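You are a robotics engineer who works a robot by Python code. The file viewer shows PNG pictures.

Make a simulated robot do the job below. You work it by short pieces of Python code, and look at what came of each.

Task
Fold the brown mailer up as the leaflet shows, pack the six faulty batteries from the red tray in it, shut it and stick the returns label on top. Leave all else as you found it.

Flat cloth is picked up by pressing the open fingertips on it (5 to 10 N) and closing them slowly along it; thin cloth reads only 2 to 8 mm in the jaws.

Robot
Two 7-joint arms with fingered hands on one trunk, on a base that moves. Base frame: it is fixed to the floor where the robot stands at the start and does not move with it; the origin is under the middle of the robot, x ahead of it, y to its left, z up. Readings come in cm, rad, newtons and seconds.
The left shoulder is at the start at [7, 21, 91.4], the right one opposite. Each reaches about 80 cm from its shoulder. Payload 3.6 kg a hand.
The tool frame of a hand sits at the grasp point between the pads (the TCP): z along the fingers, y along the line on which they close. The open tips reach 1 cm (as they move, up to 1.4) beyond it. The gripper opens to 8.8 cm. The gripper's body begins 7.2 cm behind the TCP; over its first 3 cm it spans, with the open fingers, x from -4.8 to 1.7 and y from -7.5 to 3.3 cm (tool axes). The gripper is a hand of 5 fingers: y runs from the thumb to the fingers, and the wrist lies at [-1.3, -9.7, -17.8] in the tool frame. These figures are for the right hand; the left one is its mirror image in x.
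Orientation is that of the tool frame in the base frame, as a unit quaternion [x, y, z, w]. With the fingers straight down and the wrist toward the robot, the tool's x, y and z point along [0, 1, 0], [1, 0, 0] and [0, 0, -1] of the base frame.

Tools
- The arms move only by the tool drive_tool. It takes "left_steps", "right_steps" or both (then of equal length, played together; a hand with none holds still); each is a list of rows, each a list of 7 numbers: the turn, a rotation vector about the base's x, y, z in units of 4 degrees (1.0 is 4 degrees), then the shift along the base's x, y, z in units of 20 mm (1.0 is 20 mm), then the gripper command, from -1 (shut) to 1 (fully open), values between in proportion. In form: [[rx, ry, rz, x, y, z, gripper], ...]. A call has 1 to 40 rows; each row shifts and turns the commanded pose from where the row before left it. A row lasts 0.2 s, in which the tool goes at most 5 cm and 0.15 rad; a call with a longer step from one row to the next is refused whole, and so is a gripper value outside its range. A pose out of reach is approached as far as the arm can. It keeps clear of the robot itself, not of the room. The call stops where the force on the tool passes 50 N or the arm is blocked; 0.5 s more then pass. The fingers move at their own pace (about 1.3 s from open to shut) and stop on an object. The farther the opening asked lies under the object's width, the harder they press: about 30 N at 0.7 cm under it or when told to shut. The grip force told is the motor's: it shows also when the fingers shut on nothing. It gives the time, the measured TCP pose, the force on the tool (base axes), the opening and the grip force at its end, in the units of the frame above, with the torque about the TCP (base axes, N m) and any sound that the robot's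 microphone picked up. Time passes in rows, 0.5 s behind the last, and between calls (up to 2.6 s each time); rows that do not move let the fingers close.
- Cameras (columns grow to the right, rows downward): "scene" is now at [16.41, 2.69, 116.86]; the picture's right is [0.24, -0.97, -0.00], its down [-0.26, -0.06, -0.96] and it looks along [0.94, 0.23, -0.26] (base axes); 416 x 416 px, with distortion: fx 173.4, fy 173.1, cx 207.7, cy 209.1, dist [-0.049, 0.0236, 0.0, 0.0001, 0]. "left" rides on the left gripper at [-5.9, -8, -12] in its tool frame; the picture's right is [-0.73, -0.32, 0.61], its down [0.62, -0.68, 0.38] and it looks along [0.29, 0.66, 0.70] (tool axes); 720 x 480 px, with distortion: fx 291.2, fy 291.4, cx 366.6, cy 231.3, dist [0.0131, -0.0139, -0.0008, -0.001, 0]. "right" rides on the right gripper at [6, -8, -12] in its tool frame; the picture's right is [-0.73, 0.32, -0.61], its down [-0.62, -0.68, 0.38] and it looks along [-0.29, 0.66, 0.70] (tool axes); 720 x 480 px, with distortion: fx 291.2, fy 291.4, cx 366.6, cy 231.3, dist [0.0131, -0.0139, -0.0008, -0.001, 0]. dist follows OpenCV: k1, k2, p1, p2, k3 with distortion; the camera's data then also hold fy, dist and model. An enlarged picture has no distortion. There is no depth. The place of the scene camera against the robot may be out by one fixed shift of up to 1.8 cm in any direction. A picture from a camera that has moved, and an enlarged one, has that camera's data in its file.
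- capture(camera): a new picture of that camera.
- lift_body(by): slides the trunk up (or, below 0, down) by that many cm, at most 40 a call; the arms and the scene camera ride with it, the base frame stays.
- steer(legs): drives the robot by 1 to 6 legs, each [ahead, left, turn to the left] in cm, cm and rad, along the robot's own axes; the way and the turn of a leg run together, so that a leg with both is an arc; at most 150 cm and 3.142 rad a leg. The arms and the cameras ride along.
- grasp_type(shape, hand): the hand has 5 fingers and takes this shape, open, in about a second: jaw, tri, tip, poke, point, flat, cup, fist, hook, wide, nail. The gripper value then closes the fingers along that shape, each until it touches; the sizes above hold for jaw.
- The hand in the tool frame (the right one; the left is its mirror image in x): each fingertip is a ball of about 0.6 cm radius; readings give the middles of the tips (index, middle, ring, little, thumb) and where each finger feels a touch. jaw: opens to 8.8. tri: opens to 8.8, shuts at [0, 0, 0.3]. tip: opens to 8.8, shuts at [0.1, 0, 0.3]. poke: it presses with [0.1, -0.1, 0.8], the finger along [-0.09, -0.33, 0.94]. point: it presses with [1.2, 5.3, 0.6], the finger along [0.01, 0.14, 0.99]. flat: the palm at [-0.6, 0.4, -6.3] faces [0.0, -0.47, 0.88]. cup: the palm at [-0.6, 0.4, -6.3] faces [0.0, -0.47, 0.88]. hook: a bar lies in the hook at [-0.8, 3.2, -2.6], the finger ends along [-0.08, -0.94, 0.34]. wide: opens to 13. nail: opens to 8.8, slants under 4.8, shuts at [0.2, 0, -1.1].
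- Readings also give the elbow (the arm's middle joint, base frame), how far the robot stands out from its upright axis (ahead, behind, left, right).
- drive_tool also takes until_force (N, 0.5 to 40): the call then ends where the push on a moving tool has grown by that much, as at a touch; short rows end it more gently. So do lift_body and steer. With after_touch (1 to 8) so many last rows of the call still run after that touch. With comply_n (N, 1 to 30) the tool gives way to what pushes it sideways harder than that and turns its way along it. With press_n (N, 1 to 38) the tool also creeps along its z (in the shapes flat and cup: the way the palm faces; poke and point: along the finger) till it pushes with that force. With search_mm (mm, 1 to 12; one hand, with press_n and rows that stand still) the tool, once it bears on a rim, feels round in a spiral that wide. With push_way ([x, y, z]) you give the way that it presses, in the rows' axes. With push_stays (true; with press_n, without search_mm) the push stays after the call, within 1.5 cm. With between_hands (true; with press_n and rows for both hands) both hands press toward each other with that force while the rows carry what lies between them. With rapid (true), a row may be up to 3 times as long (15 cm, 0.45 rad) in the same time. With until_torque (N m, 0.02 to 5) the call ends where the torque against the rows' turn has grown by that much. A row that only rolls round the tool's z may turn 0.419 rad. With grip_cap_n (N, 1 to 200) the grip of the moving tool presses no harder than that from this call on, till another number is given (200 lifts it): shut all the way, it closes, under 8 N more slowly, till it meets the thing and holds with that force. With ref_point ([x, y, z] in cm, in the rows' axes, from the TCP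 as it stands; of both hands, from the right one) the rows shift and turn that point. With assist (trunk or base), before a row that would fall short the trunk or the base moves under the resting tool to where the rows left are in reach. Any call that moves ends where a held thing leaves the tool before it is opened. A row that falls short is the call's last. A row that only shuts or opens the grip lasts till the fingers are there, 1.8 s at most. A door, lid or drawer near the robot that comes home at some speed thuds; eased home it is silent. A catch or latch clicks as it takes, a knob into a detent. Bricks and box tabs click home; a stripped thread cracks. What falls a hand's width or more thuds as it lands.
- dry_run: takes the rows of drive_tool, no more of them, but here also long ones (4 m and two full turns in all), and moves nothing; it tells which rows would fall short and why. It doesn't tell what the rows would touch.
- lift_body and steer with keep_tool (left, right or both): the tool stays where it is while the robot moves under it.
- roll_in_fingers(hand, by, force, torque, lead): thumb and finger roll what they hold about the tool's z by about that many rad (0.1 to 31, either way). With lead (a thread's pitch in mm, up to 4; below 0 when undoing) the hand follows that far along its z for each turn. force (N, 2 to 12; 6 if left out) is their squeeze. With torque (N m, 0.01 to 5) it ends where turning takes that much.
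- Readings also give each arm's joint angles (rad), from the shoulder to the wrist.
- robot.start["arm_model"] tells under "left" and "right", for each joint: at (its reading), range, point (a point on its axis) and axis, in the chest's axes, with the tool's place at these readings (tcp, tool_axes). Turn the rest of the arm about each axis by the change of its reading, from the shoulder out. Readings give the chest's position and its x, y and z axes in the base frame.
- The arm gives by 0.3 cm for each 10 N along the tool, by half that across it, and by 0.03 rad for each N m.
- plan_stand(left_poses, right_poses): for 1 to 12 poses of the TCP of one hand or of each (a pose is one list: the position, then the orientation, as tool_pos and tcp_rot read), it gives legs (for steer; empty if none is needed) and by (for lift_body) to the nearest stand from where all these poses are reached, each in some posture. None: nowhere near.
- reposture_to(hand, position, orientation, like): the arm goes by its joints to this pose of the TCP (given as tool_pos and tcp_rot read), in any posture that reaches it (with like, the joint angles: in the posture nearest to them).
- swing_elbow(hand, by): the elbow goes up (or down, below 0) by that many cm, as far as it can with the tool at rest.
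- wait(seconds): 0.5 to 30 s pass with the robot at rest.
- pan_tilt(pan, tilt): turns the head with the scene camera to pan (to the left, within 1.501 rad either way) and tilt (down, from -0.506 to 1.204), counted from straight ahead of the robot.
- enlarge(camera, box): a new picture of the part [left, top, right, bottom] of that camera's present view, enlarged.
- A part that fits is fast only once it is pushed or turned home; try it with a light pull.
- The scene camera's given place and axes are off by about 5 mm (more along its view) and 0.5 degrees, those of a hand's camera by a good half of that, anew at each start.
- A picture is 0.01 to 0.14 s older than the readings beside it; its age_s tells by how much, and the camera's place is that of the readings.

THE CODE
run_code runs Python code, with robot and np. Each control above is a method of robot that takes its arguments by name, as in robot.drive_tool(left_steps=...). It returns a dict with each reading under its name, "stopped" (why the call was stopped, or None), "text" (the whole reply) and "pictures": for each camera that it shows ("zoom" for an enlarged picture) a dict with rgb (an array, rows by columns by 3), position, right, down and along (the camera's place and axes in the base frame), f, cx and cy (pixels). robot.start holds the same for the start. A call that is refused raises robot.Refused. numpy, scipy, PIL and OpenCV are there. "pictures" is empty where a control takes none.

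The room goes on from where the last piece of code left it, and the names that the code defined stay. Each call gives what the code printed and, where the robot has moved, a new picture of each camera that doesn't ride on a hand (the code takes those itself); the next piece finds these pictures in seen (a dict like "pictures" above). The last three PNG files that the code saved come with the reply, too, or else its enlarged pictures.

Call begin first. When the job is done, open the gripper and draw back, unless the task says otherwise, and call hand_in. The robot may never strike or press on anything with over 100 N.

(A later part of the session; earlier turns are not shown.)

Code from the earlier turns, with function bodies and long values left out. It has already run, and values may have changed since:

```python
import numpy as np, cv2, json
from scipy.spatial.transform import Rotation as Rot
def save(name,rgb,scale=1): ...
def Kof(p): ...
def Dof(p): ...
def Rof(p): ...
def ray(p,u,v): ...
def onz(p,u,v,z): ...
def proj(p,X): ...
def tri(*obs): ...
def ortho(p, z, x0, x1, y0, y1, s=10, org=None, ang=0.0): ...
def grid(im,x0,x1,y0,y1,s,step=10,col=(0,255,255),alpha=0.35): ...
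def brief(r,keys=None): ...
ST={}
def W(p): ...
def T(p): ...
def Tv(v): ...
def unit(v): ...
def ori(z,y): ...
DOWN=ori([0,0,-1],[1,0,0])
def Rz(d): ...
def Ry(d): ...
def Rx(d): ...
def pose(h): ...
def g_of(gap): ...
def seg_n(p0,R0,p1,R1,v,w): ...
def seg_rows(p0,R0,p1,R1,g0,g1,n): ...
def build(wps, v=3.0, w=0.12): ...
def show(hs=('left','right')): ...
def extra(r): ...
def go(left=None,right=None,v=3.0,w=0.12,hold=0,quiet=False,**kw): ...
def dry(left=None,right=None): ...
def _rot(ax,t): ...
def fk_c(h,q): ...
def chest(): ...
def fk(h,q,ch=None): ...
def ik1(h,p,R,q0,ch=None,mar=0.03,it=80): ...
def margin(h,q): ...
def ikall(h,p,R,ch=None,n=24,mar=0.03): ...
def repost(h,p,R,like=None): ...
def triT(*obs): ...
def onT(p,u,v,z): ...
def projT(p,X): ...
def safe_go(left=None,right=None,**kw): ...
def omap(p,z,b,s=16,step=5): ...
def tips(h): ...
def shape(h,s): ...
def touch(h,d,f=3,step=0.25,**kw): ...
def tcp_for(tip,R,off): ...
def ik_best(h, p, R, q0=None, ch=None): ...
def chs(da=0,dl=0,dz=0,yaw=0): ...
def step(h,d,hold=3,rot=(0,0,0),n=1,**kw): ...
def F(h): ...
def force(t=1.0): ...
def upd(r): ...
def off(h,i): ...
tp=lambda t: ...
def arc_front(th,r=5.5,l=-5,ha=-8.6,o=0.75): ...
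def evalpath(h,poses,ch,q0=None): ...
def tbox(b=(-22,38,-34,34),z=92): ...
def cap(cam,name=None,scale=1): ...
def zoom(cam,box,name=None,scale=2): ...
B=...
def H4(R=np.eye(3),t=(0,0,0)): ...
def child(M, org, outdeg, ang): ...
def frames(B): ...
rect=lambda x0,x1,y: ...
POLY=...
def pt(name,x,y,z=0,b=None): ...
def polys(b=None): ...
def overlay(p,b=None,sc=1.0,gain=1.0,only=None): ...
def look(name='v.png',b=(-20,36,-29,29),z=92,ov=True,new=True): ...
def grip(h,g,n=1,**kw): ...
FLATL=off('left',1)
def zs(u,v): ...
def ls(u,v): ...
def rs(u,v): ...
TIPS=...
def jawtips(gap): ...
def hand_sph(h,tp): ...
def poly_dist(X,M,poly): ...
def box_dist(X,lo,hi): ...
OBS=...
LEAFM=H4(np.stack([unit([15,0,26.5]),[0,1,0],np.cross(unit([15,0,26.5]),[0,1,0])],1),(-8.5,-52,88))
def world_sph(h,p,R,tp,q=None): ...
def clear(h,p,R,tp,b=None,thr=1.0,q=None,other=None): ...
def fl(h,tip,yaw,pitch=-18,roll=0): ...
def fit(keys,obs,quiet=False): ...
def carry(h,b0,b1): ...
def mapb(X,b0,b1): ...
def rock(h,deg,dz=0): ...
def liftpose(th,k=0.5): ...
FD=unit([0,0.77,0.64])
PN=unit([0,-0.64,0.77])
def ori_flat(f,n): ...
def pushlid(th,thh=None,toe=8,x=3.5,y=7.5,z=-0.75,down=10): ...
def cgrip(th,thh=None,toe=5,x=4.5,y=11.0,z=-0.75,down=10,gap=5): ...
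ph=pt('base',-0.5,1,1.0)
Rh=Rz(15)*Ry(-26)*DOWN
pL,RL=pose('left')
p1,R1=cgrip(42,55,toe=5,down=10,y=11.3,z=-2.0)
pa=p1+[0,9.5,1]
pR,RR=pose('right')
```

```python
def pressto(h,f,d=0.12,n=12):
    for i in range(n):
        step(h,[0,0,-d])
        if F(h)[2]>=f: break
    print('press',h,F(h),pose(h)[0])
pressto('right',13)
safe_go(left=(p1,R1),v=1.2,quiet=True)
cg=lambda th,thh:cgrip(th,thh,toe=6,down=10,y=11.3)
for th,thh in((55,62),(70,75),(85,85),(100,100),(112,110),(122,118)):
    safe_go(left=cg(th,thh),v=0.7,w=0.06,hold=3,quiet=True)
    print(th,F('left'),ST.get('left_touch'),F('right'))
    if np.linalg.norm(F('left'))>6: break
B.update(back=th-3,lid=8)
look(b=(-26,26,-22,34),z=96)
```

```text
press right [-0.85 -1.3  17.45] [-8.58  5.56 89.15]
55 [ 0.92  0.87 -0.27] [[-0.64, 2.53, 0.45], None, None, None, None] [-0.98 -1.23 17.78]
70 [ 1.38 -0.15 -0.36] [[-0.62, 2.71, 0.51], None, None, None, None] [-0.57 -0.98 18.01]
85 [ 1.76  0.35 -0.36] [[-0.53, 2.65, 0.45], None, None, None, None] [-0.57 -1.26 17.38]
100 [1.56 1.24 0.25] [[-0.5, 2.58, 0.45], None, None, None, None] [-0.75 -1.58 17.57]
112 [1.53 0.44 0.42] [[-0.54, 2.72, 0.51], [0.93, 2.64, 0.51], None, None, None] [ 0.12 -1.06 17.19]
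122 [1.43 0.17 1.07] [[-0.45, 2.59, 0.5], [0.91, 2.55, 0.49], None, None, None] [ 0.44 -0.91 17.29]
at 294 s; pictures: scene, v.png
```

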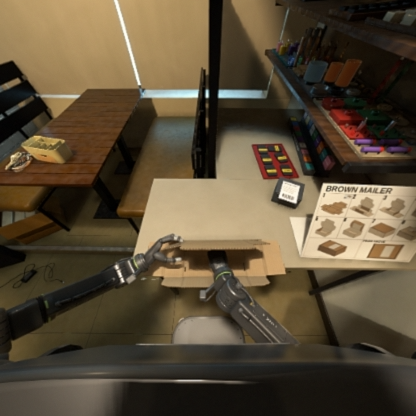

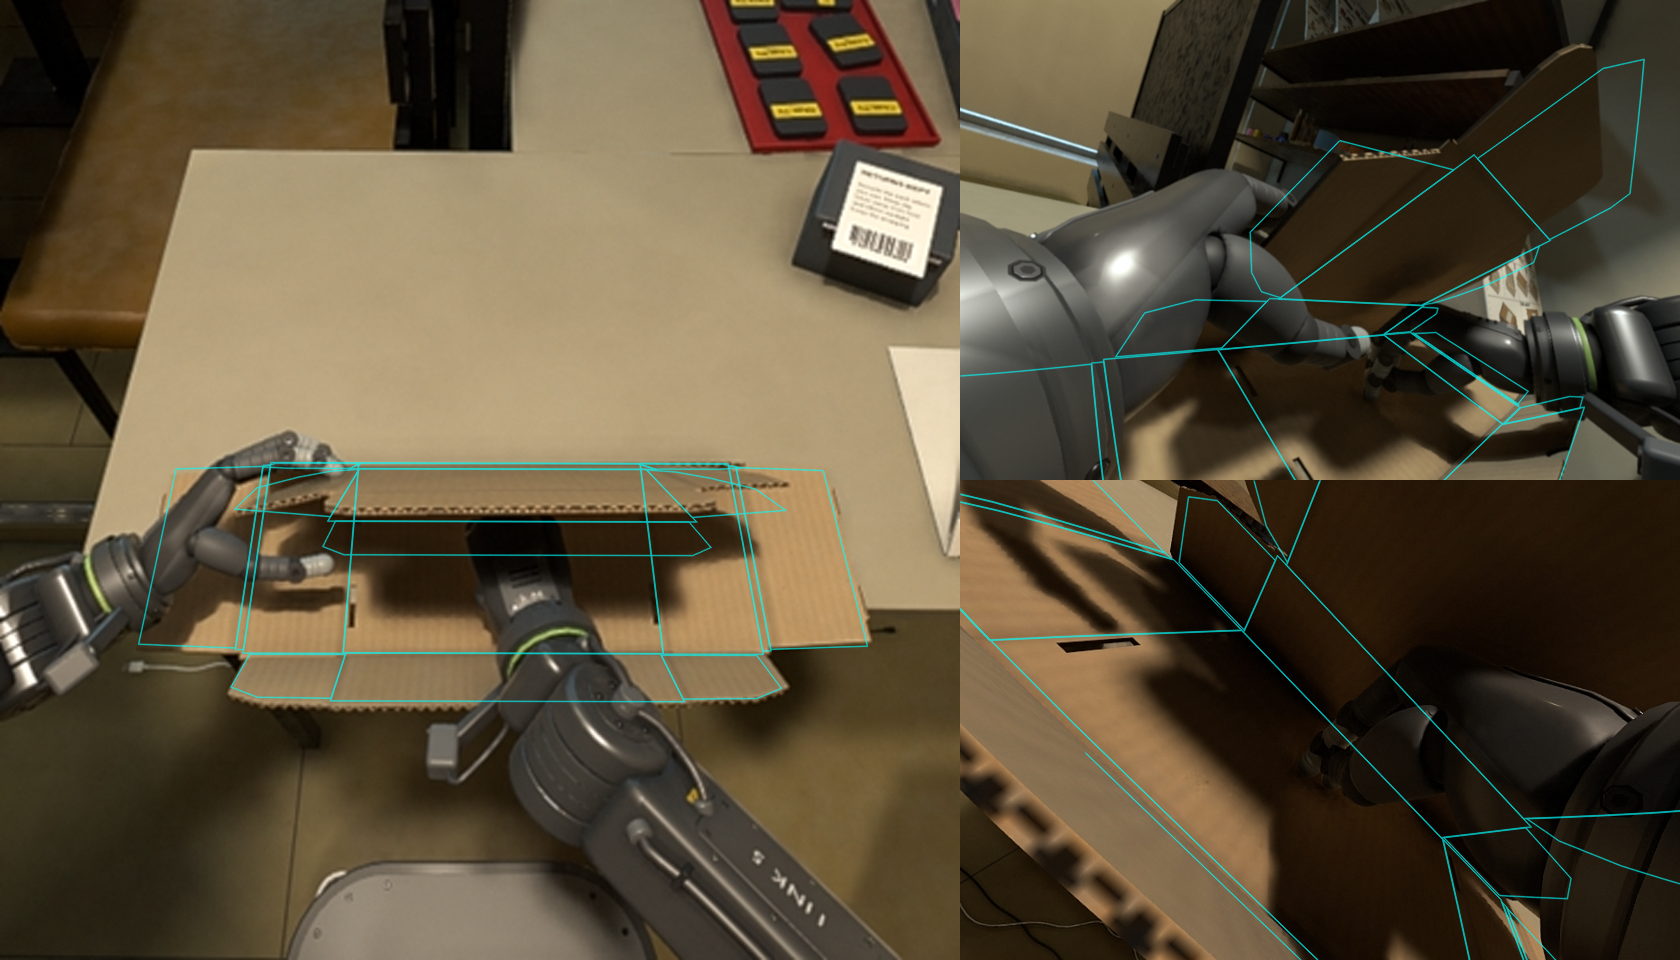

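```python
safe_go(left=cg(126,121),v=0.5,w=0.06,hold=10,quiet=True);print(F('left'),F('right'))
for th,thh in((112,110),(100,100),(92,92),(84,85),(76,80)):
    safe_go(left=cg(th,thh),v=0.7,w=0.06,hold=3,quiet=True)
    print(th,F('left'),ST.get('left_touch'))
B.update(back=88,lid=0)
look(b=(-26,26,-22,34),z=96)
```

```text
[1.17 0.67 0.55] [ 0.18 -0.92 17.18]
112 [0.59 0.03 0.02] [None, [0.86, 2.55, 0.49], None, None, None]
100 [ 0.09 -0.08 -0.12] None
92 [-0.31  0.16 -0.14] None
84 [-0.07  0.04 -0.41] None
76 [ 0.33 -0.18 -0.08] None
at 305 s; pictures: scene, v.png
```

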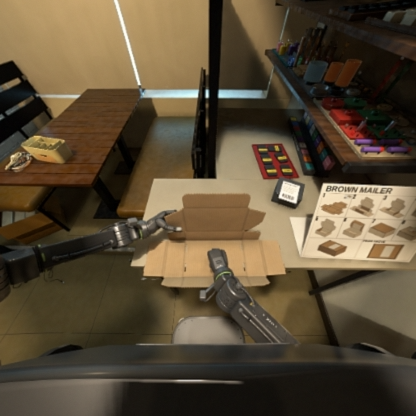

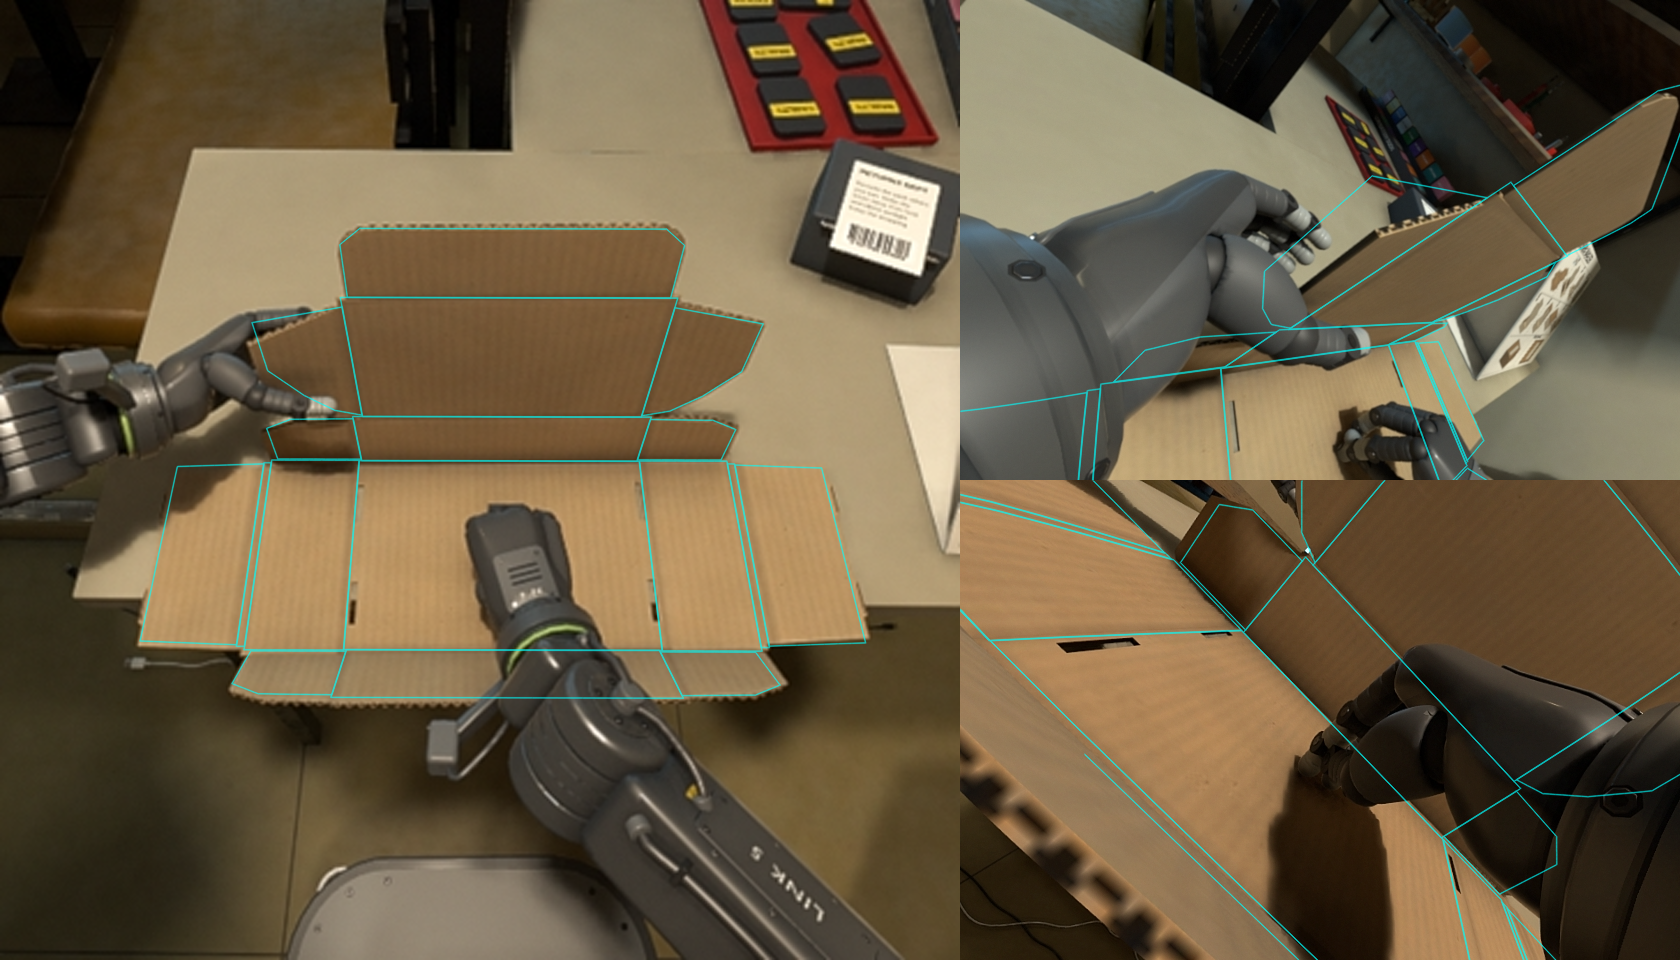

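```python
import time
pL,RL=pose('left')
safe_go(left=(pL+[-1,10,1],RL),v=1.5,quiet=True)
a=cap('left');t0=time.time()
upd(robot.wait(seconds=20));print(time.time()-t0)
b_=cap('left')
B.update(back=87,fL=14,front=49)
save('d.png',np.hstack([overlay(a),overlay(b_),np.clip(128+2*(b_['rgb'].astype(int)-a['rgb']),0,255)]))
```

```text
27.224258422851562
at 327 s; pictures: scene
```

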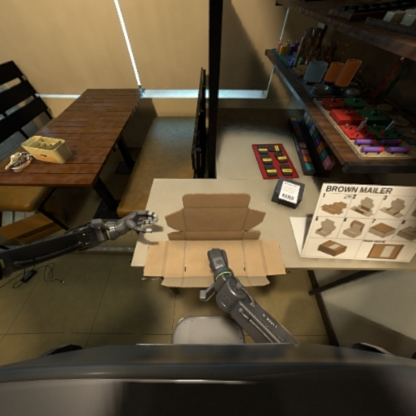

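View /workdir/runs/start0/d.png

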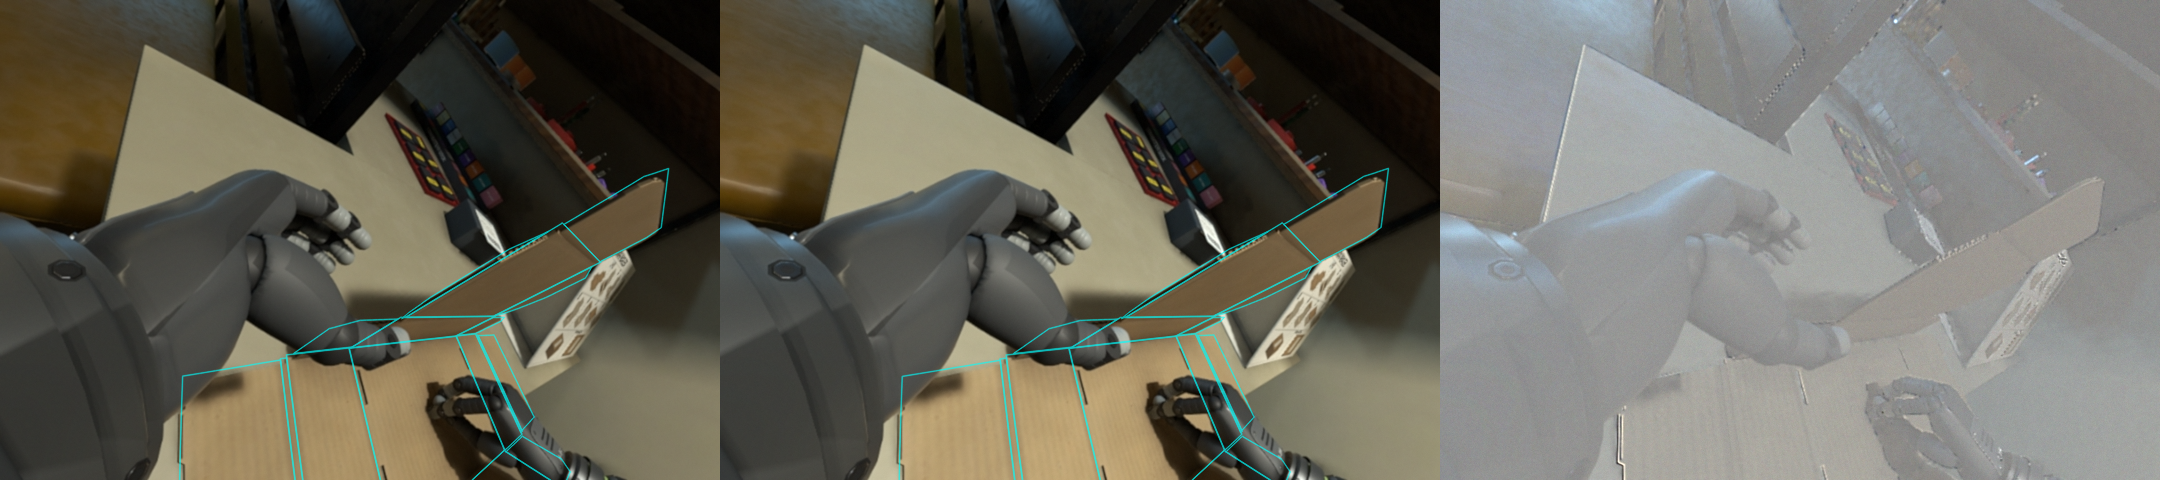

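```python
pR,RR=pose('right');pL,RL=pose('left')
safe_go(right=[(pR+[0,0,2],RR),(pR+[-2,-6,12],RR)],left=[(pL+[0,3,2],RL),(pL+[-3,6,8],RL)],v=1.5,quiet=True)
r=upd(robot.steer(legs=[[-9,0,0]]));extra(r);show();print(chest()[0])
shape('right','flat')
look(b=(-26,26,-22,34),z=96)
Bf=dict(B,front=122)
for yaw in(-70,-85):
  for x in(0,1):
    p=pt('base',x,2,0.9);R=Rz(yaw)*DOWN;q,m=ik_best('left',p,R);print(yaw,x,round(m,2),clear('left',p,R,TIPS['jaw'],Bf,thr=1.5,q=q))
```

```text
left: p[-13.02  32.3  109.7 ] z[-0.13 -0.98 -0.15] y[ 0.98 -0.1  -0.19] F[-1.2  0.1  0.1] gap 4.97 gf 0.1 elbow[-43.31  56.85 130.92]
right: p[-19.68  -0.6  100.38] z[ 0.4   0.11 -0.91] y[0.88 0.24 0.42] F[-0.19  0.25  1.  ] gap 0.02 gf 25.0 elbow[-54.13 -28.02 107.65]
[-55.19   5.93 135.1 ]
-70 0 0.09 base/f0:0.0 base/f1:-0.1 base/f2:0.2 base/thumb:0.1 front/thumb:0.7 table/f0:0.2 table/f1:0.1 table/f2:0.4 table/thumb:0.3
-70 1 0.29 base/f0:0.0 base/f1:-0.1 base/f2:0.2 base/thumb:0.1 back/f3:1.0 lid/f3:1.3 table/f0:0.2 table/f1:0.1 table/f2:0.4 table/thumb:0.3
-85 0 0.69 base/f0:0.0 base/f1:-0.1 base/f2:0.2 base/thumb:0.1 table/f0:0.2 table/f1:0.1 table/f2:0.4 table/thumb:0.3
-85 1 0.74 base/f0:0.0 base/f1:-0.1 base/f2:0.2 base/thumb:0.1 table/f0:0.2 table/f1:0.1 table/f2:0.4 table/thumb:0.3
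at 333 s; pictures: scene, v.png
```

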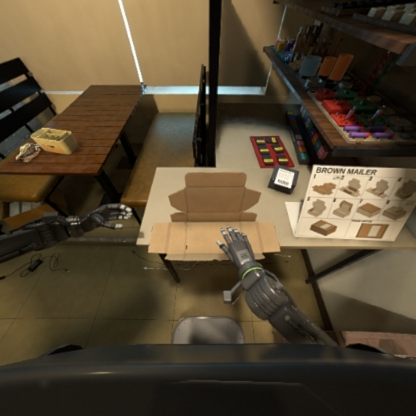

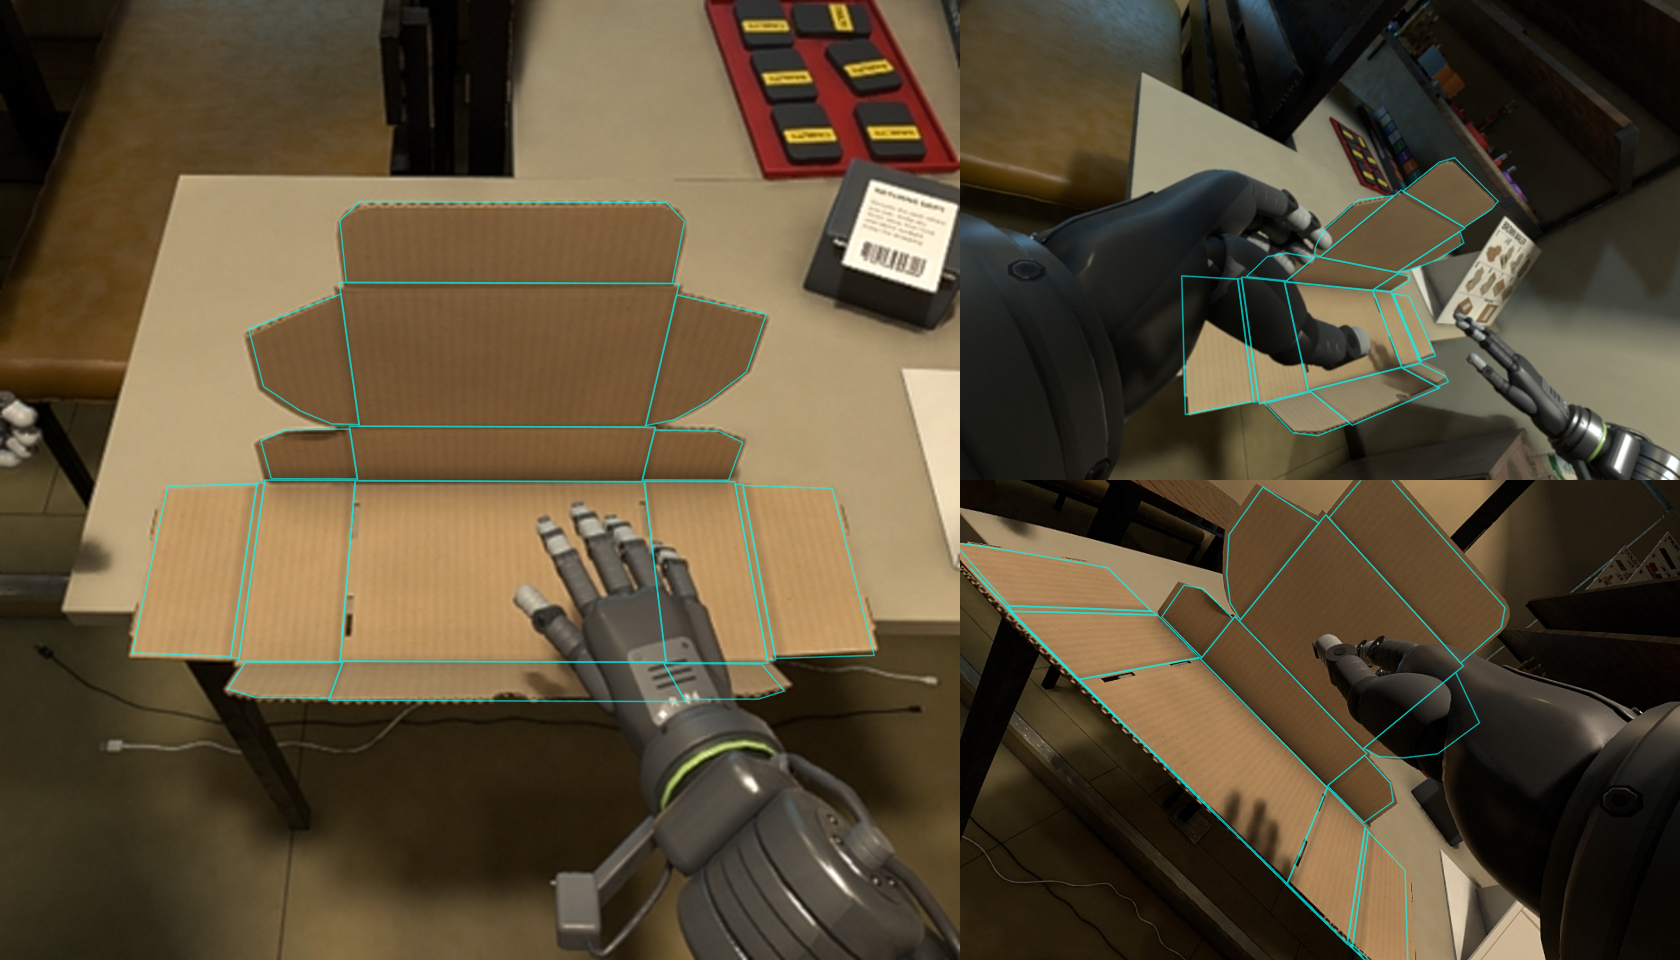

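```python
def fr(th,r=5.4,y=3.5,o=0.75): return pt('front',r,y,-o,dict(B,front=th))
Af=(10,-18,0)
safe_go(right=[fl('right',[-24,0.5,102],*Af),fl('right',fr(49)+[-3.5,0,-0.5],*Af)],v=2)
ph=pt('base',1,2,0.9);Rh=Rz(-85)*Ry(-1.5)*DOWN
safe_go(left=[([-9,24,104],Rz(-85)*Ry(-35)*DOWN,1.0),(ph+[-1,4,8],Rh),(ph+[0,0,1],Rh)],v=2.5)
touch('left',[0,0,-2],f=3,step=0.1);pressto('left',13);print(ST.get('left_touch'))
look(b=(-26,26,-22,34),z=96)
```

```text
>> right joints allow a turn about the tool's z of: [0.524, -4.363]
right: p[-31.34   0.55  87.16] z[ 0.31  0.05 -0.95] y[0.94 0.16 0.31] F[-0.07  0.19 -0.1 ] gap 0.02 gf 0.1 elbow[-63.49 -24.51 110.36]
  >> left joints allow a turn about the tool's z of: [1.047, -0.349]
left: p[-6.9   6.58 90.15] z[ 0.01 -0.03 -1.  ] y[ 0.09 -1.    0.03] F[-0.4  -0.67  0.2 ] gap 8.71 gf 0.1 elbow[-21.07  35.53 125.09]
  >> left joints allow a turn about the tool's z of: [1.047, -0.349] | stopped in row 13 (left hand): the force on the tool changed by as much as was asked; the commanded pose now lies on the row's line, as far along as the tool got | left_touch: [-, -, -, -, [0.02, -5.13, 0.73]]
left: p[-7.09  6.57 89.24] z[ 0.   -0.03 -1.  ] y[ 0.09 -1.    0.03] F[ 0.81 -0.78  0.8 ] gap 8.24 gf 0.0 elbow[-21.28  35.45 124.36]
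press left [-1.28  2.   13.63] [-6.97  6.57 89.04]
[None, [0.64, 5.2, 1.0], None, None, [-0.27, -5.26, 0.77]]
at 355 s; pictures: scene, v.png
```

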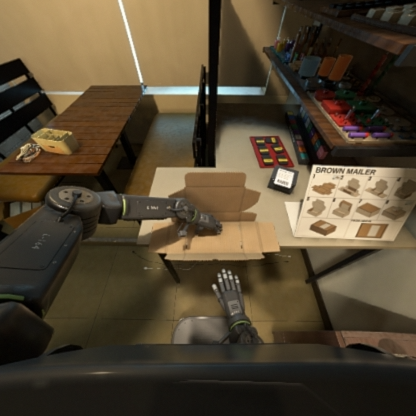

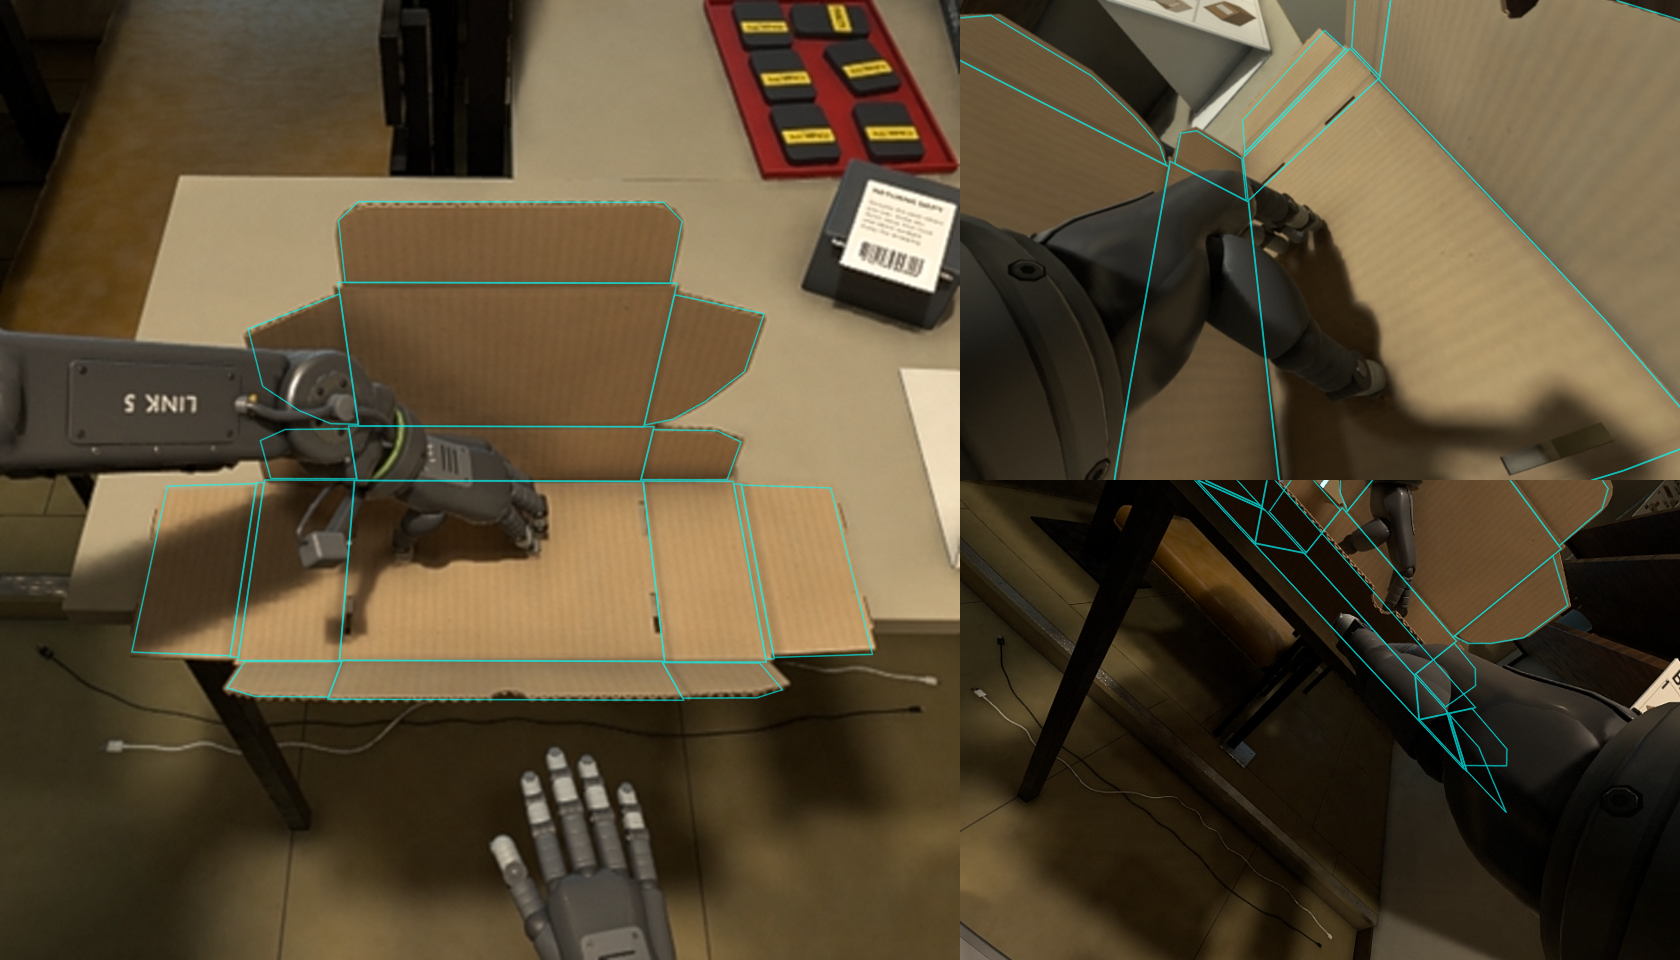

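```python
FLATR=off('right',1);print(FLATR)
safe_go(right=fl('right',fr(52,r=5.2),*Af),v=0.8,quiet=True)
for th in(65,80,95,108,118,124):
    safe_go(right=fl('right',fr(th,r=5.2),*Af),v=0.5,hold=3,quiet=True)
    print(th,tips('right')[1],F('right'),ST.get('right_touch'),F('left'))
    if np.linalg.norm(F('right'))>10: break
B['front']=th;look('v1.png',b=(-26,26,-22,34),z=96)
safe_go(right=[fl('right',fr(t,r=5.2),*Af) for t in(110,95,80,70)],v=0.6,hold=3,quiet=True)
B['front']=90;look('v2.png',b=(-26,26,-22,34),z=96)
```

```text
[-0.94  8.86 -1.63]
65 [-18.46   0.93  92.59] [-1.22  0.3  -1.24] [None, [-1.25, 9.45, -1.54], None, None, None] [-1.09  2.57 13.62]
80 [-17.24   0.89  93.47] [-3.08 -0.47 -0.43] [None, [-1.23, 9.54, -1.46], None, None, None] [-0.89  1.11 13.46]
95 [-15.84   1.11  93.44] [-3.4  -1.44 -0.22] [None, [-1.22, 9.67, -1.71], None, None, None] [-0.47  2.09 12.86]
108 [-14.78   1.22  93.16] [-2.61  0.14  1.21] [None, [-1.1, 9.47, -1.48], None, None, None] [-0.25  1.63 13.18]
118 [-13.75   0.98  93.32] [-3.74  0.9   0.36] [None, [-1.34, 9.51, -1.62], None, None, None] [ 0.06  1.29 13.38]
124 [-13.23   1.    93.06] [-3.44  0.47  0.8 ] [None, [-0.82, 9.33, -1.47], None, None, None] [ 0.79  1.06 13.18]
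at 382 s; pictures: scene, v1.png, v2.png
```

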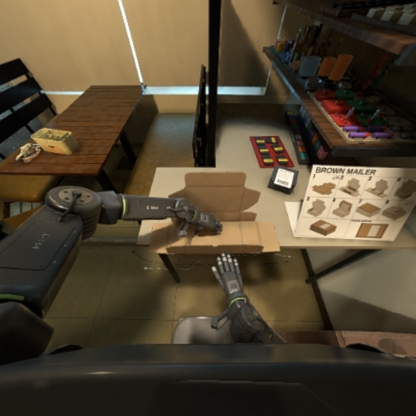

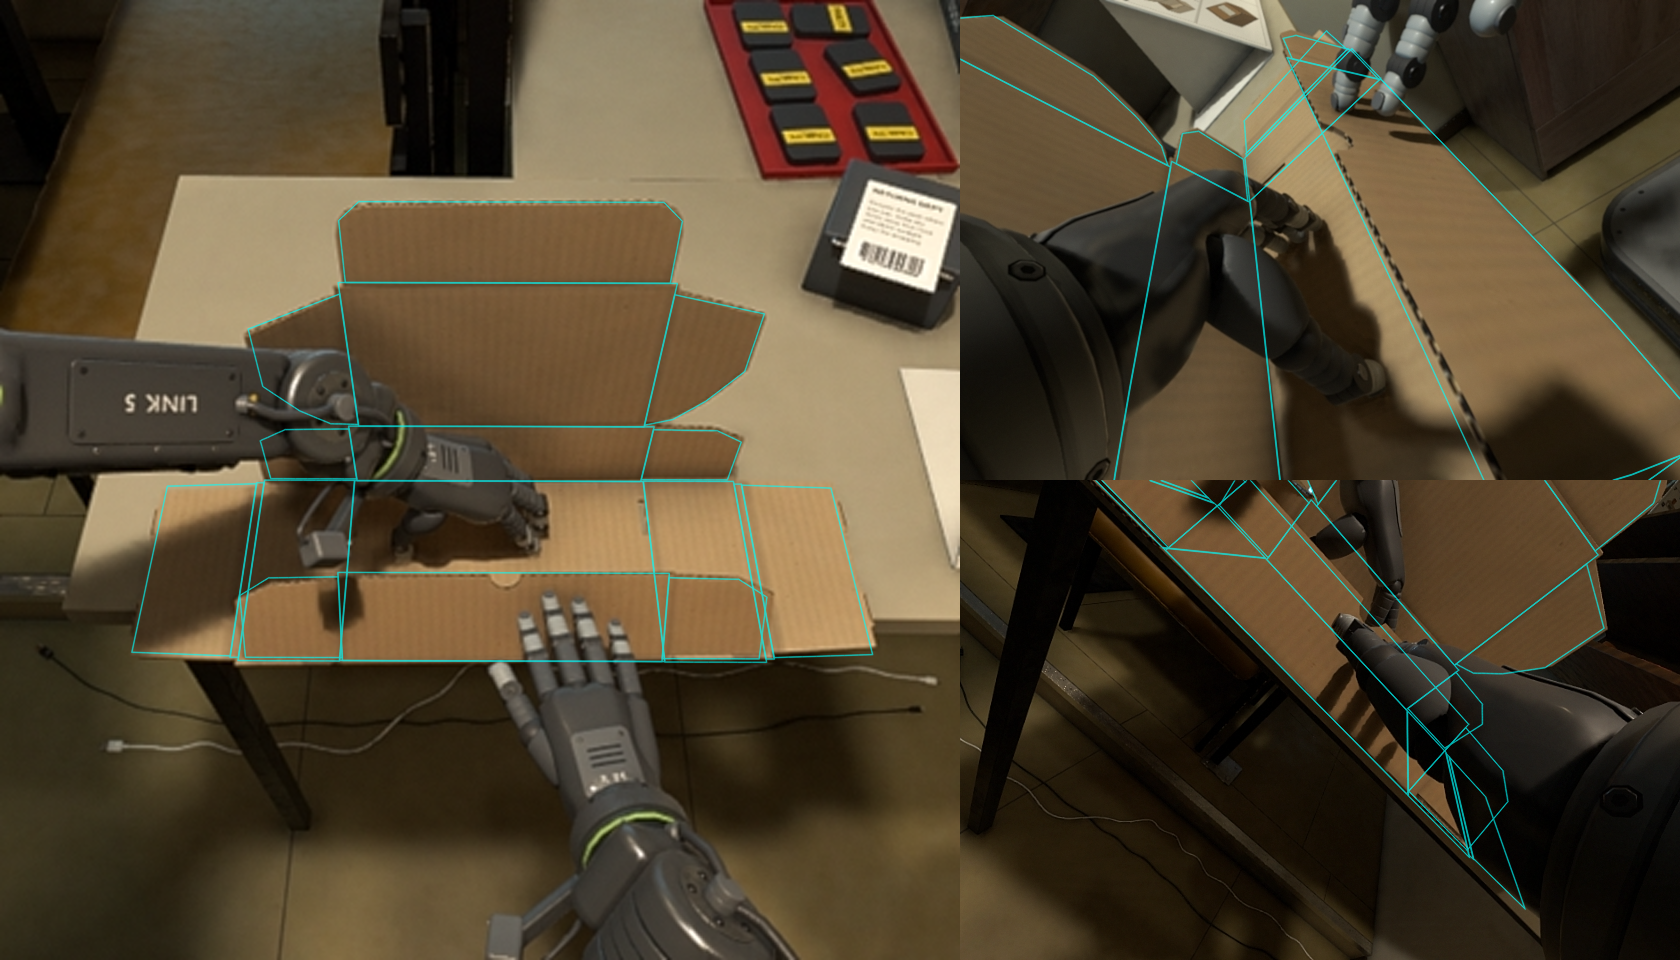

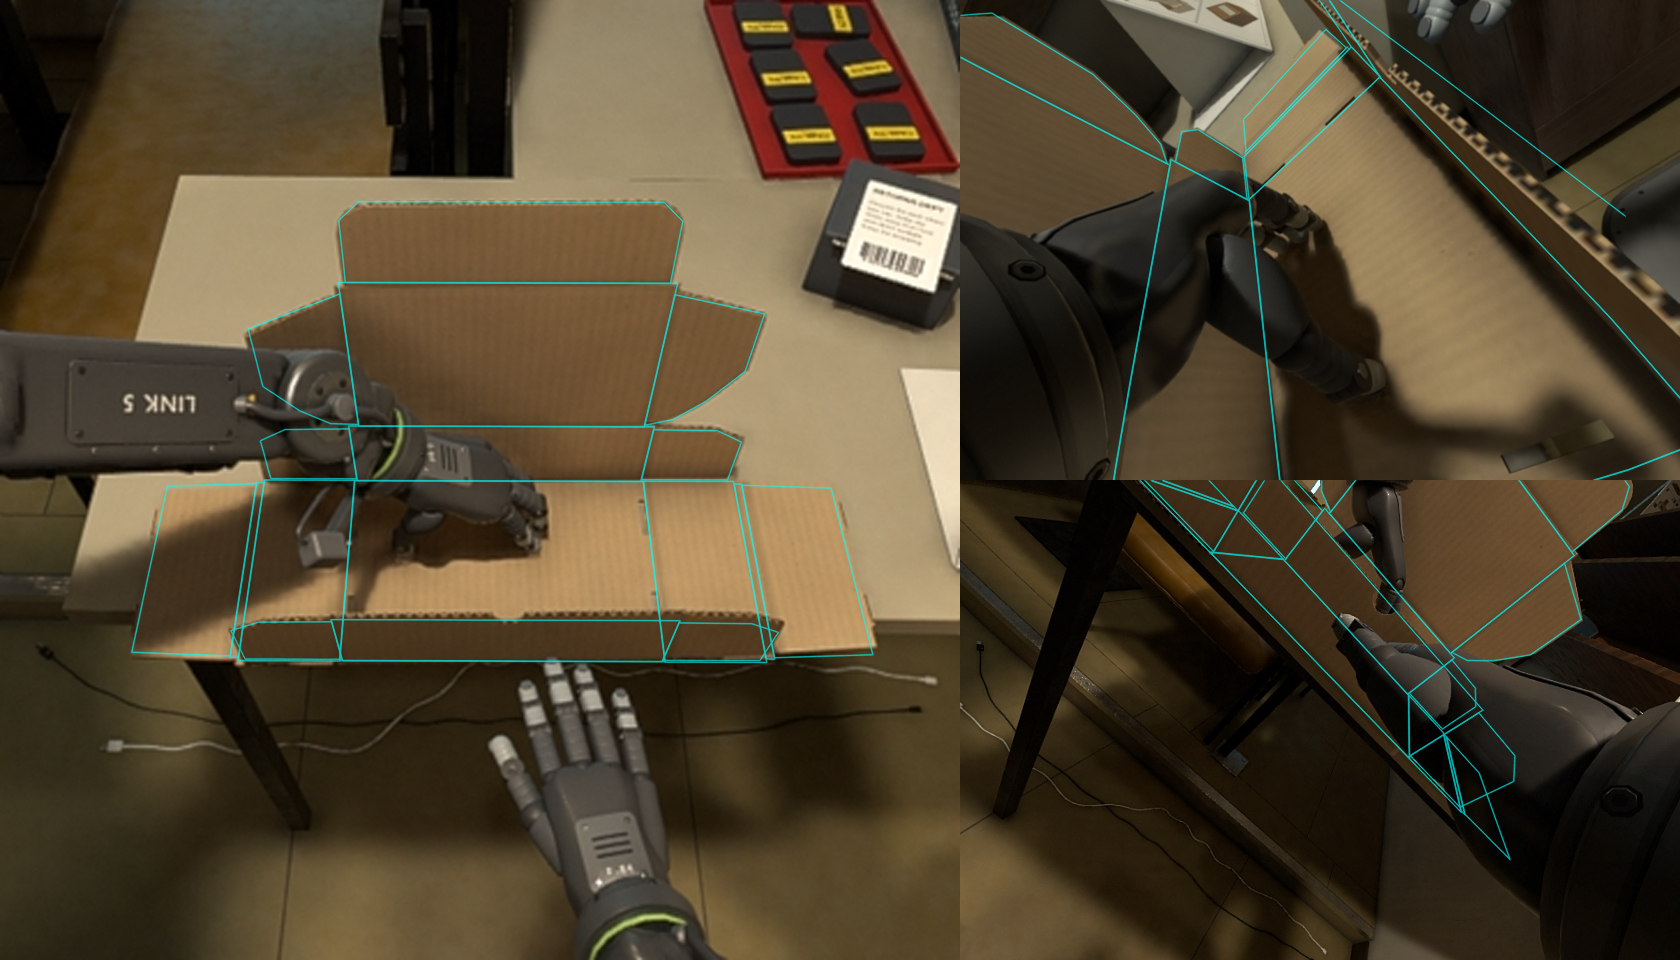

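```python
B['front']=93
def minclear(h,p,R,tp,b,allow=(),q=None,other=None,skip=()):
    X,r,N=world_sph(h,p,R,tp,q);N=np.array(N);Fm=frames(b);best=(9,'')
    D={k:poly_dist(X,Fm[k],POLY[k])-r-0.08 for k in POLY if k[:2]!='r1' and k not in skip}
    for k,(lo,hi) in OBS.items():
        if k not in skip: D[k]=box_dist(X,lo,hi)-r
    D['leaflet']=poly_dist(X,LEAFM,rect(0,31,21.5))-r-1
    if other is not None:
        X2,r2,_=other;D['other']=(np.linalg.norm(X[:,None]-X2[None],axis=2)-r2[None]).min(1)-r
    for k,d in D.items():
        d=d.copy()
        for (kk,part,tol) in allow:
            if kk==k: d[N==part]+=tol
        i=d.argmin()
        if d[i]<best[0]: best=(round(float(d[i]),2),k+'/'+N[i])
    return best
def cur_sph(h):
    tp=np.array(ST[h+'_fingertips'])*([-1,1,1] if h=='left' else [1,1,1])
    return world_sph(h,*pose(h),tp,np.array(ST[h+'_joint angles']))
def mir(h,v): return np.array(v)*([-1,1,1] if h=='left' else [1,1,1])
def YPR(yaw,pitch,roll=0): return Rz(yaw)*Rx(roll)*Ry(pitch)*DOWN
def search(h,tipfn,angs,bfn,tp,fi,allow,cands,other=None,top=6,skip=()):
    res=[]
    for A in cands:
        R=YPR(*A);c=min(minclear(h,tcp_for(tipfn(t),R,mir(h,tp[fi])),R,tp,bfn(t),allow,other=other,skip=skip) for t in angs)
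        res.append((c,A))
    res.sort(key=lambda x:-x[0][0]);out=[]
    for c,A in res[:top*4]:
        R=YPR(*A);ms=[];cs=[];q=None
        for t in angs:
            p=tcp_for(tipfn(t),R,mir(h,tp[fi]));q2,m=ik_best(h,p,R,q);ms.append(m)
            if m>0: q=q2;cs.append(minclear(h,p,R,tp,bfn(t),allow,q=q,other=other,skip=skip))
        out.append((min(min(cs)[0] if cs else -9,min(ms)*4),A,round(min(ms),2),min(cs) if cs else None))
    out.sort(key=lambda x:-x[0])
    for o in out[:top]: print('  ',o[1:])
    return out[0][1]
def eartip(e,th,r=5.4,hh=4.3,o=0.7):
    sg=1 if e in('eBR','eFL') else -1
    return pt(e,r,sg*hh,-o,dict(B,**{e:th}))
t0=time.time();oth=cur_sph('left')
cands=[(y,p,r) for y in(0,20,40,60,80) for p in(0,-15,-30,-45) for r in(-20,0,20,40)]
EA={}
for e in('eFR','eBR'):
    print(e);EA[e]=search('right',lambda t:eartip(e,t),(0,45,90,122),lambda t:dict(B,**{e:t}),TIPS['poke'],0,[(e,'f0',2.0)],cands,other=oth)
print(time.time()-t0)
```

```text
eFR
   ((60, -45, 40), 0.53, (1.57, 'eFR/f0'))
   ((60, -30, 40), 0.58, (1.46, 'eFR/f0'))
   ((80, -45, 0), 0.36, (1.55, 'eFR/thumb'))
   ((80, -30, 20), 0.46, (1.45, 'eFR/f0'))
   ((40, -15, 40), 0.87, (1.4, 'eFR/f0'))
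   ((60, -15, 40), 0.57, (1.35, 'eFR/f0'))
eBR
   ((40, -30, 0), 0.81, (1.31, 'eBR/thumb'))
   ((20, -30, 40), 0.9, (1.3, 'eBR/thumb'))
   ((0, -15, 40), 0.75, (1.28, 'eBR/thumb'))
   ((20, -30, 20), 0.77, (1.28, 'eBR/thumb'))
   ((20, -30, 0), 0.68, (1.22, 'eBR/thumb'))
   ((0, -30, 20), 0.68, (1.21, 'eBR/thumb'))
5.401986122131348
at 382 s; pictures: none, as the robot has not moved
```

```python
pR,RR=pose('right');safe_go(right=(pR+[-3,-8,5],RR),v=2,quiet=True)
shape('right','poke');PK=off('right',0);print(ST['right_fingertips'])
def sweep(h,e,A,offv,end=120,start=0,back=65,**kw):
    R=YPR(*A);w=lambda th,**k:(tcp_for(eartip(e,th,**dict(kw,**k)),R,offv),R)
    for ths in([start+10,start+20,start+30],range(start+40,81,10),[90,100,110,end]):
        safe_go(**{h:[w(t) for t in ths]},v=0.6,hold=3,quiet=True)
        print(list(ths)[-1],F(h),ST.get(h+'_touch'))
        if np.linalg.norm(F(h))>6: print('force!');return
    B[e]=end;look('v1.png',b=(-26,20,-22,30),z=94)
    safe_go(**{h:[w(t) for t in range(end-10,back-1,-10)]},v=0.6,hold=2,quiet=True);B[e]=88
A=(50,-30,25);R=YPR(*A)
safe_go(right=[(tcp_for(eartip('eFR',0,o=3.5)+[0,0,3],R,PK),R),(tcp_for(eartip('eFR',0,o=1.5),R,PK),R)],v=1.5)
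sweep('right','eFR',A,PK)
look('v2.png',b=(-26,20,-22,30),z=94)
```

```text
[[0.08, 0.79, 0.36], [-0.81, -0.39, -3.7], [-2.1, -0.55, -4.28], [-3.09, -0.6, -4.6], [0.87, 0.11, -3.21]]
  >> right joints allow a turn about the tool's z of: [3.142, -4.712] | left_touch: [-, [0.73, 5.24, 0.91], -, -, [-0.5, -5.32, 0.55]]
right: p[-17.13 -13.01  92.18] z[ 0.03  0.62 -0.78] y[0.72 0.53 0.45] F[ 0.98 -0.08 -0.5 ] gap 0.02 gf 0.1 elbow[-43.71 -41.36 119.32]
   right off by [ 0.2   0.02 -0.31] 0.4 deg
30 [-0.98 -0.17 -0.24] [[-0.25, 0.55, 0.19], None, None, None, None]
80 [ 0.21 -1.    0.37] [[0.4, 0.44, 0.84], None, None, None, None]
120 [ 0.39 -1.03 -0.07] [[0.6, -0.07, 0.53], None, None, None, None]
at 411 s; pictures: scene, v1.png, v2.png
```

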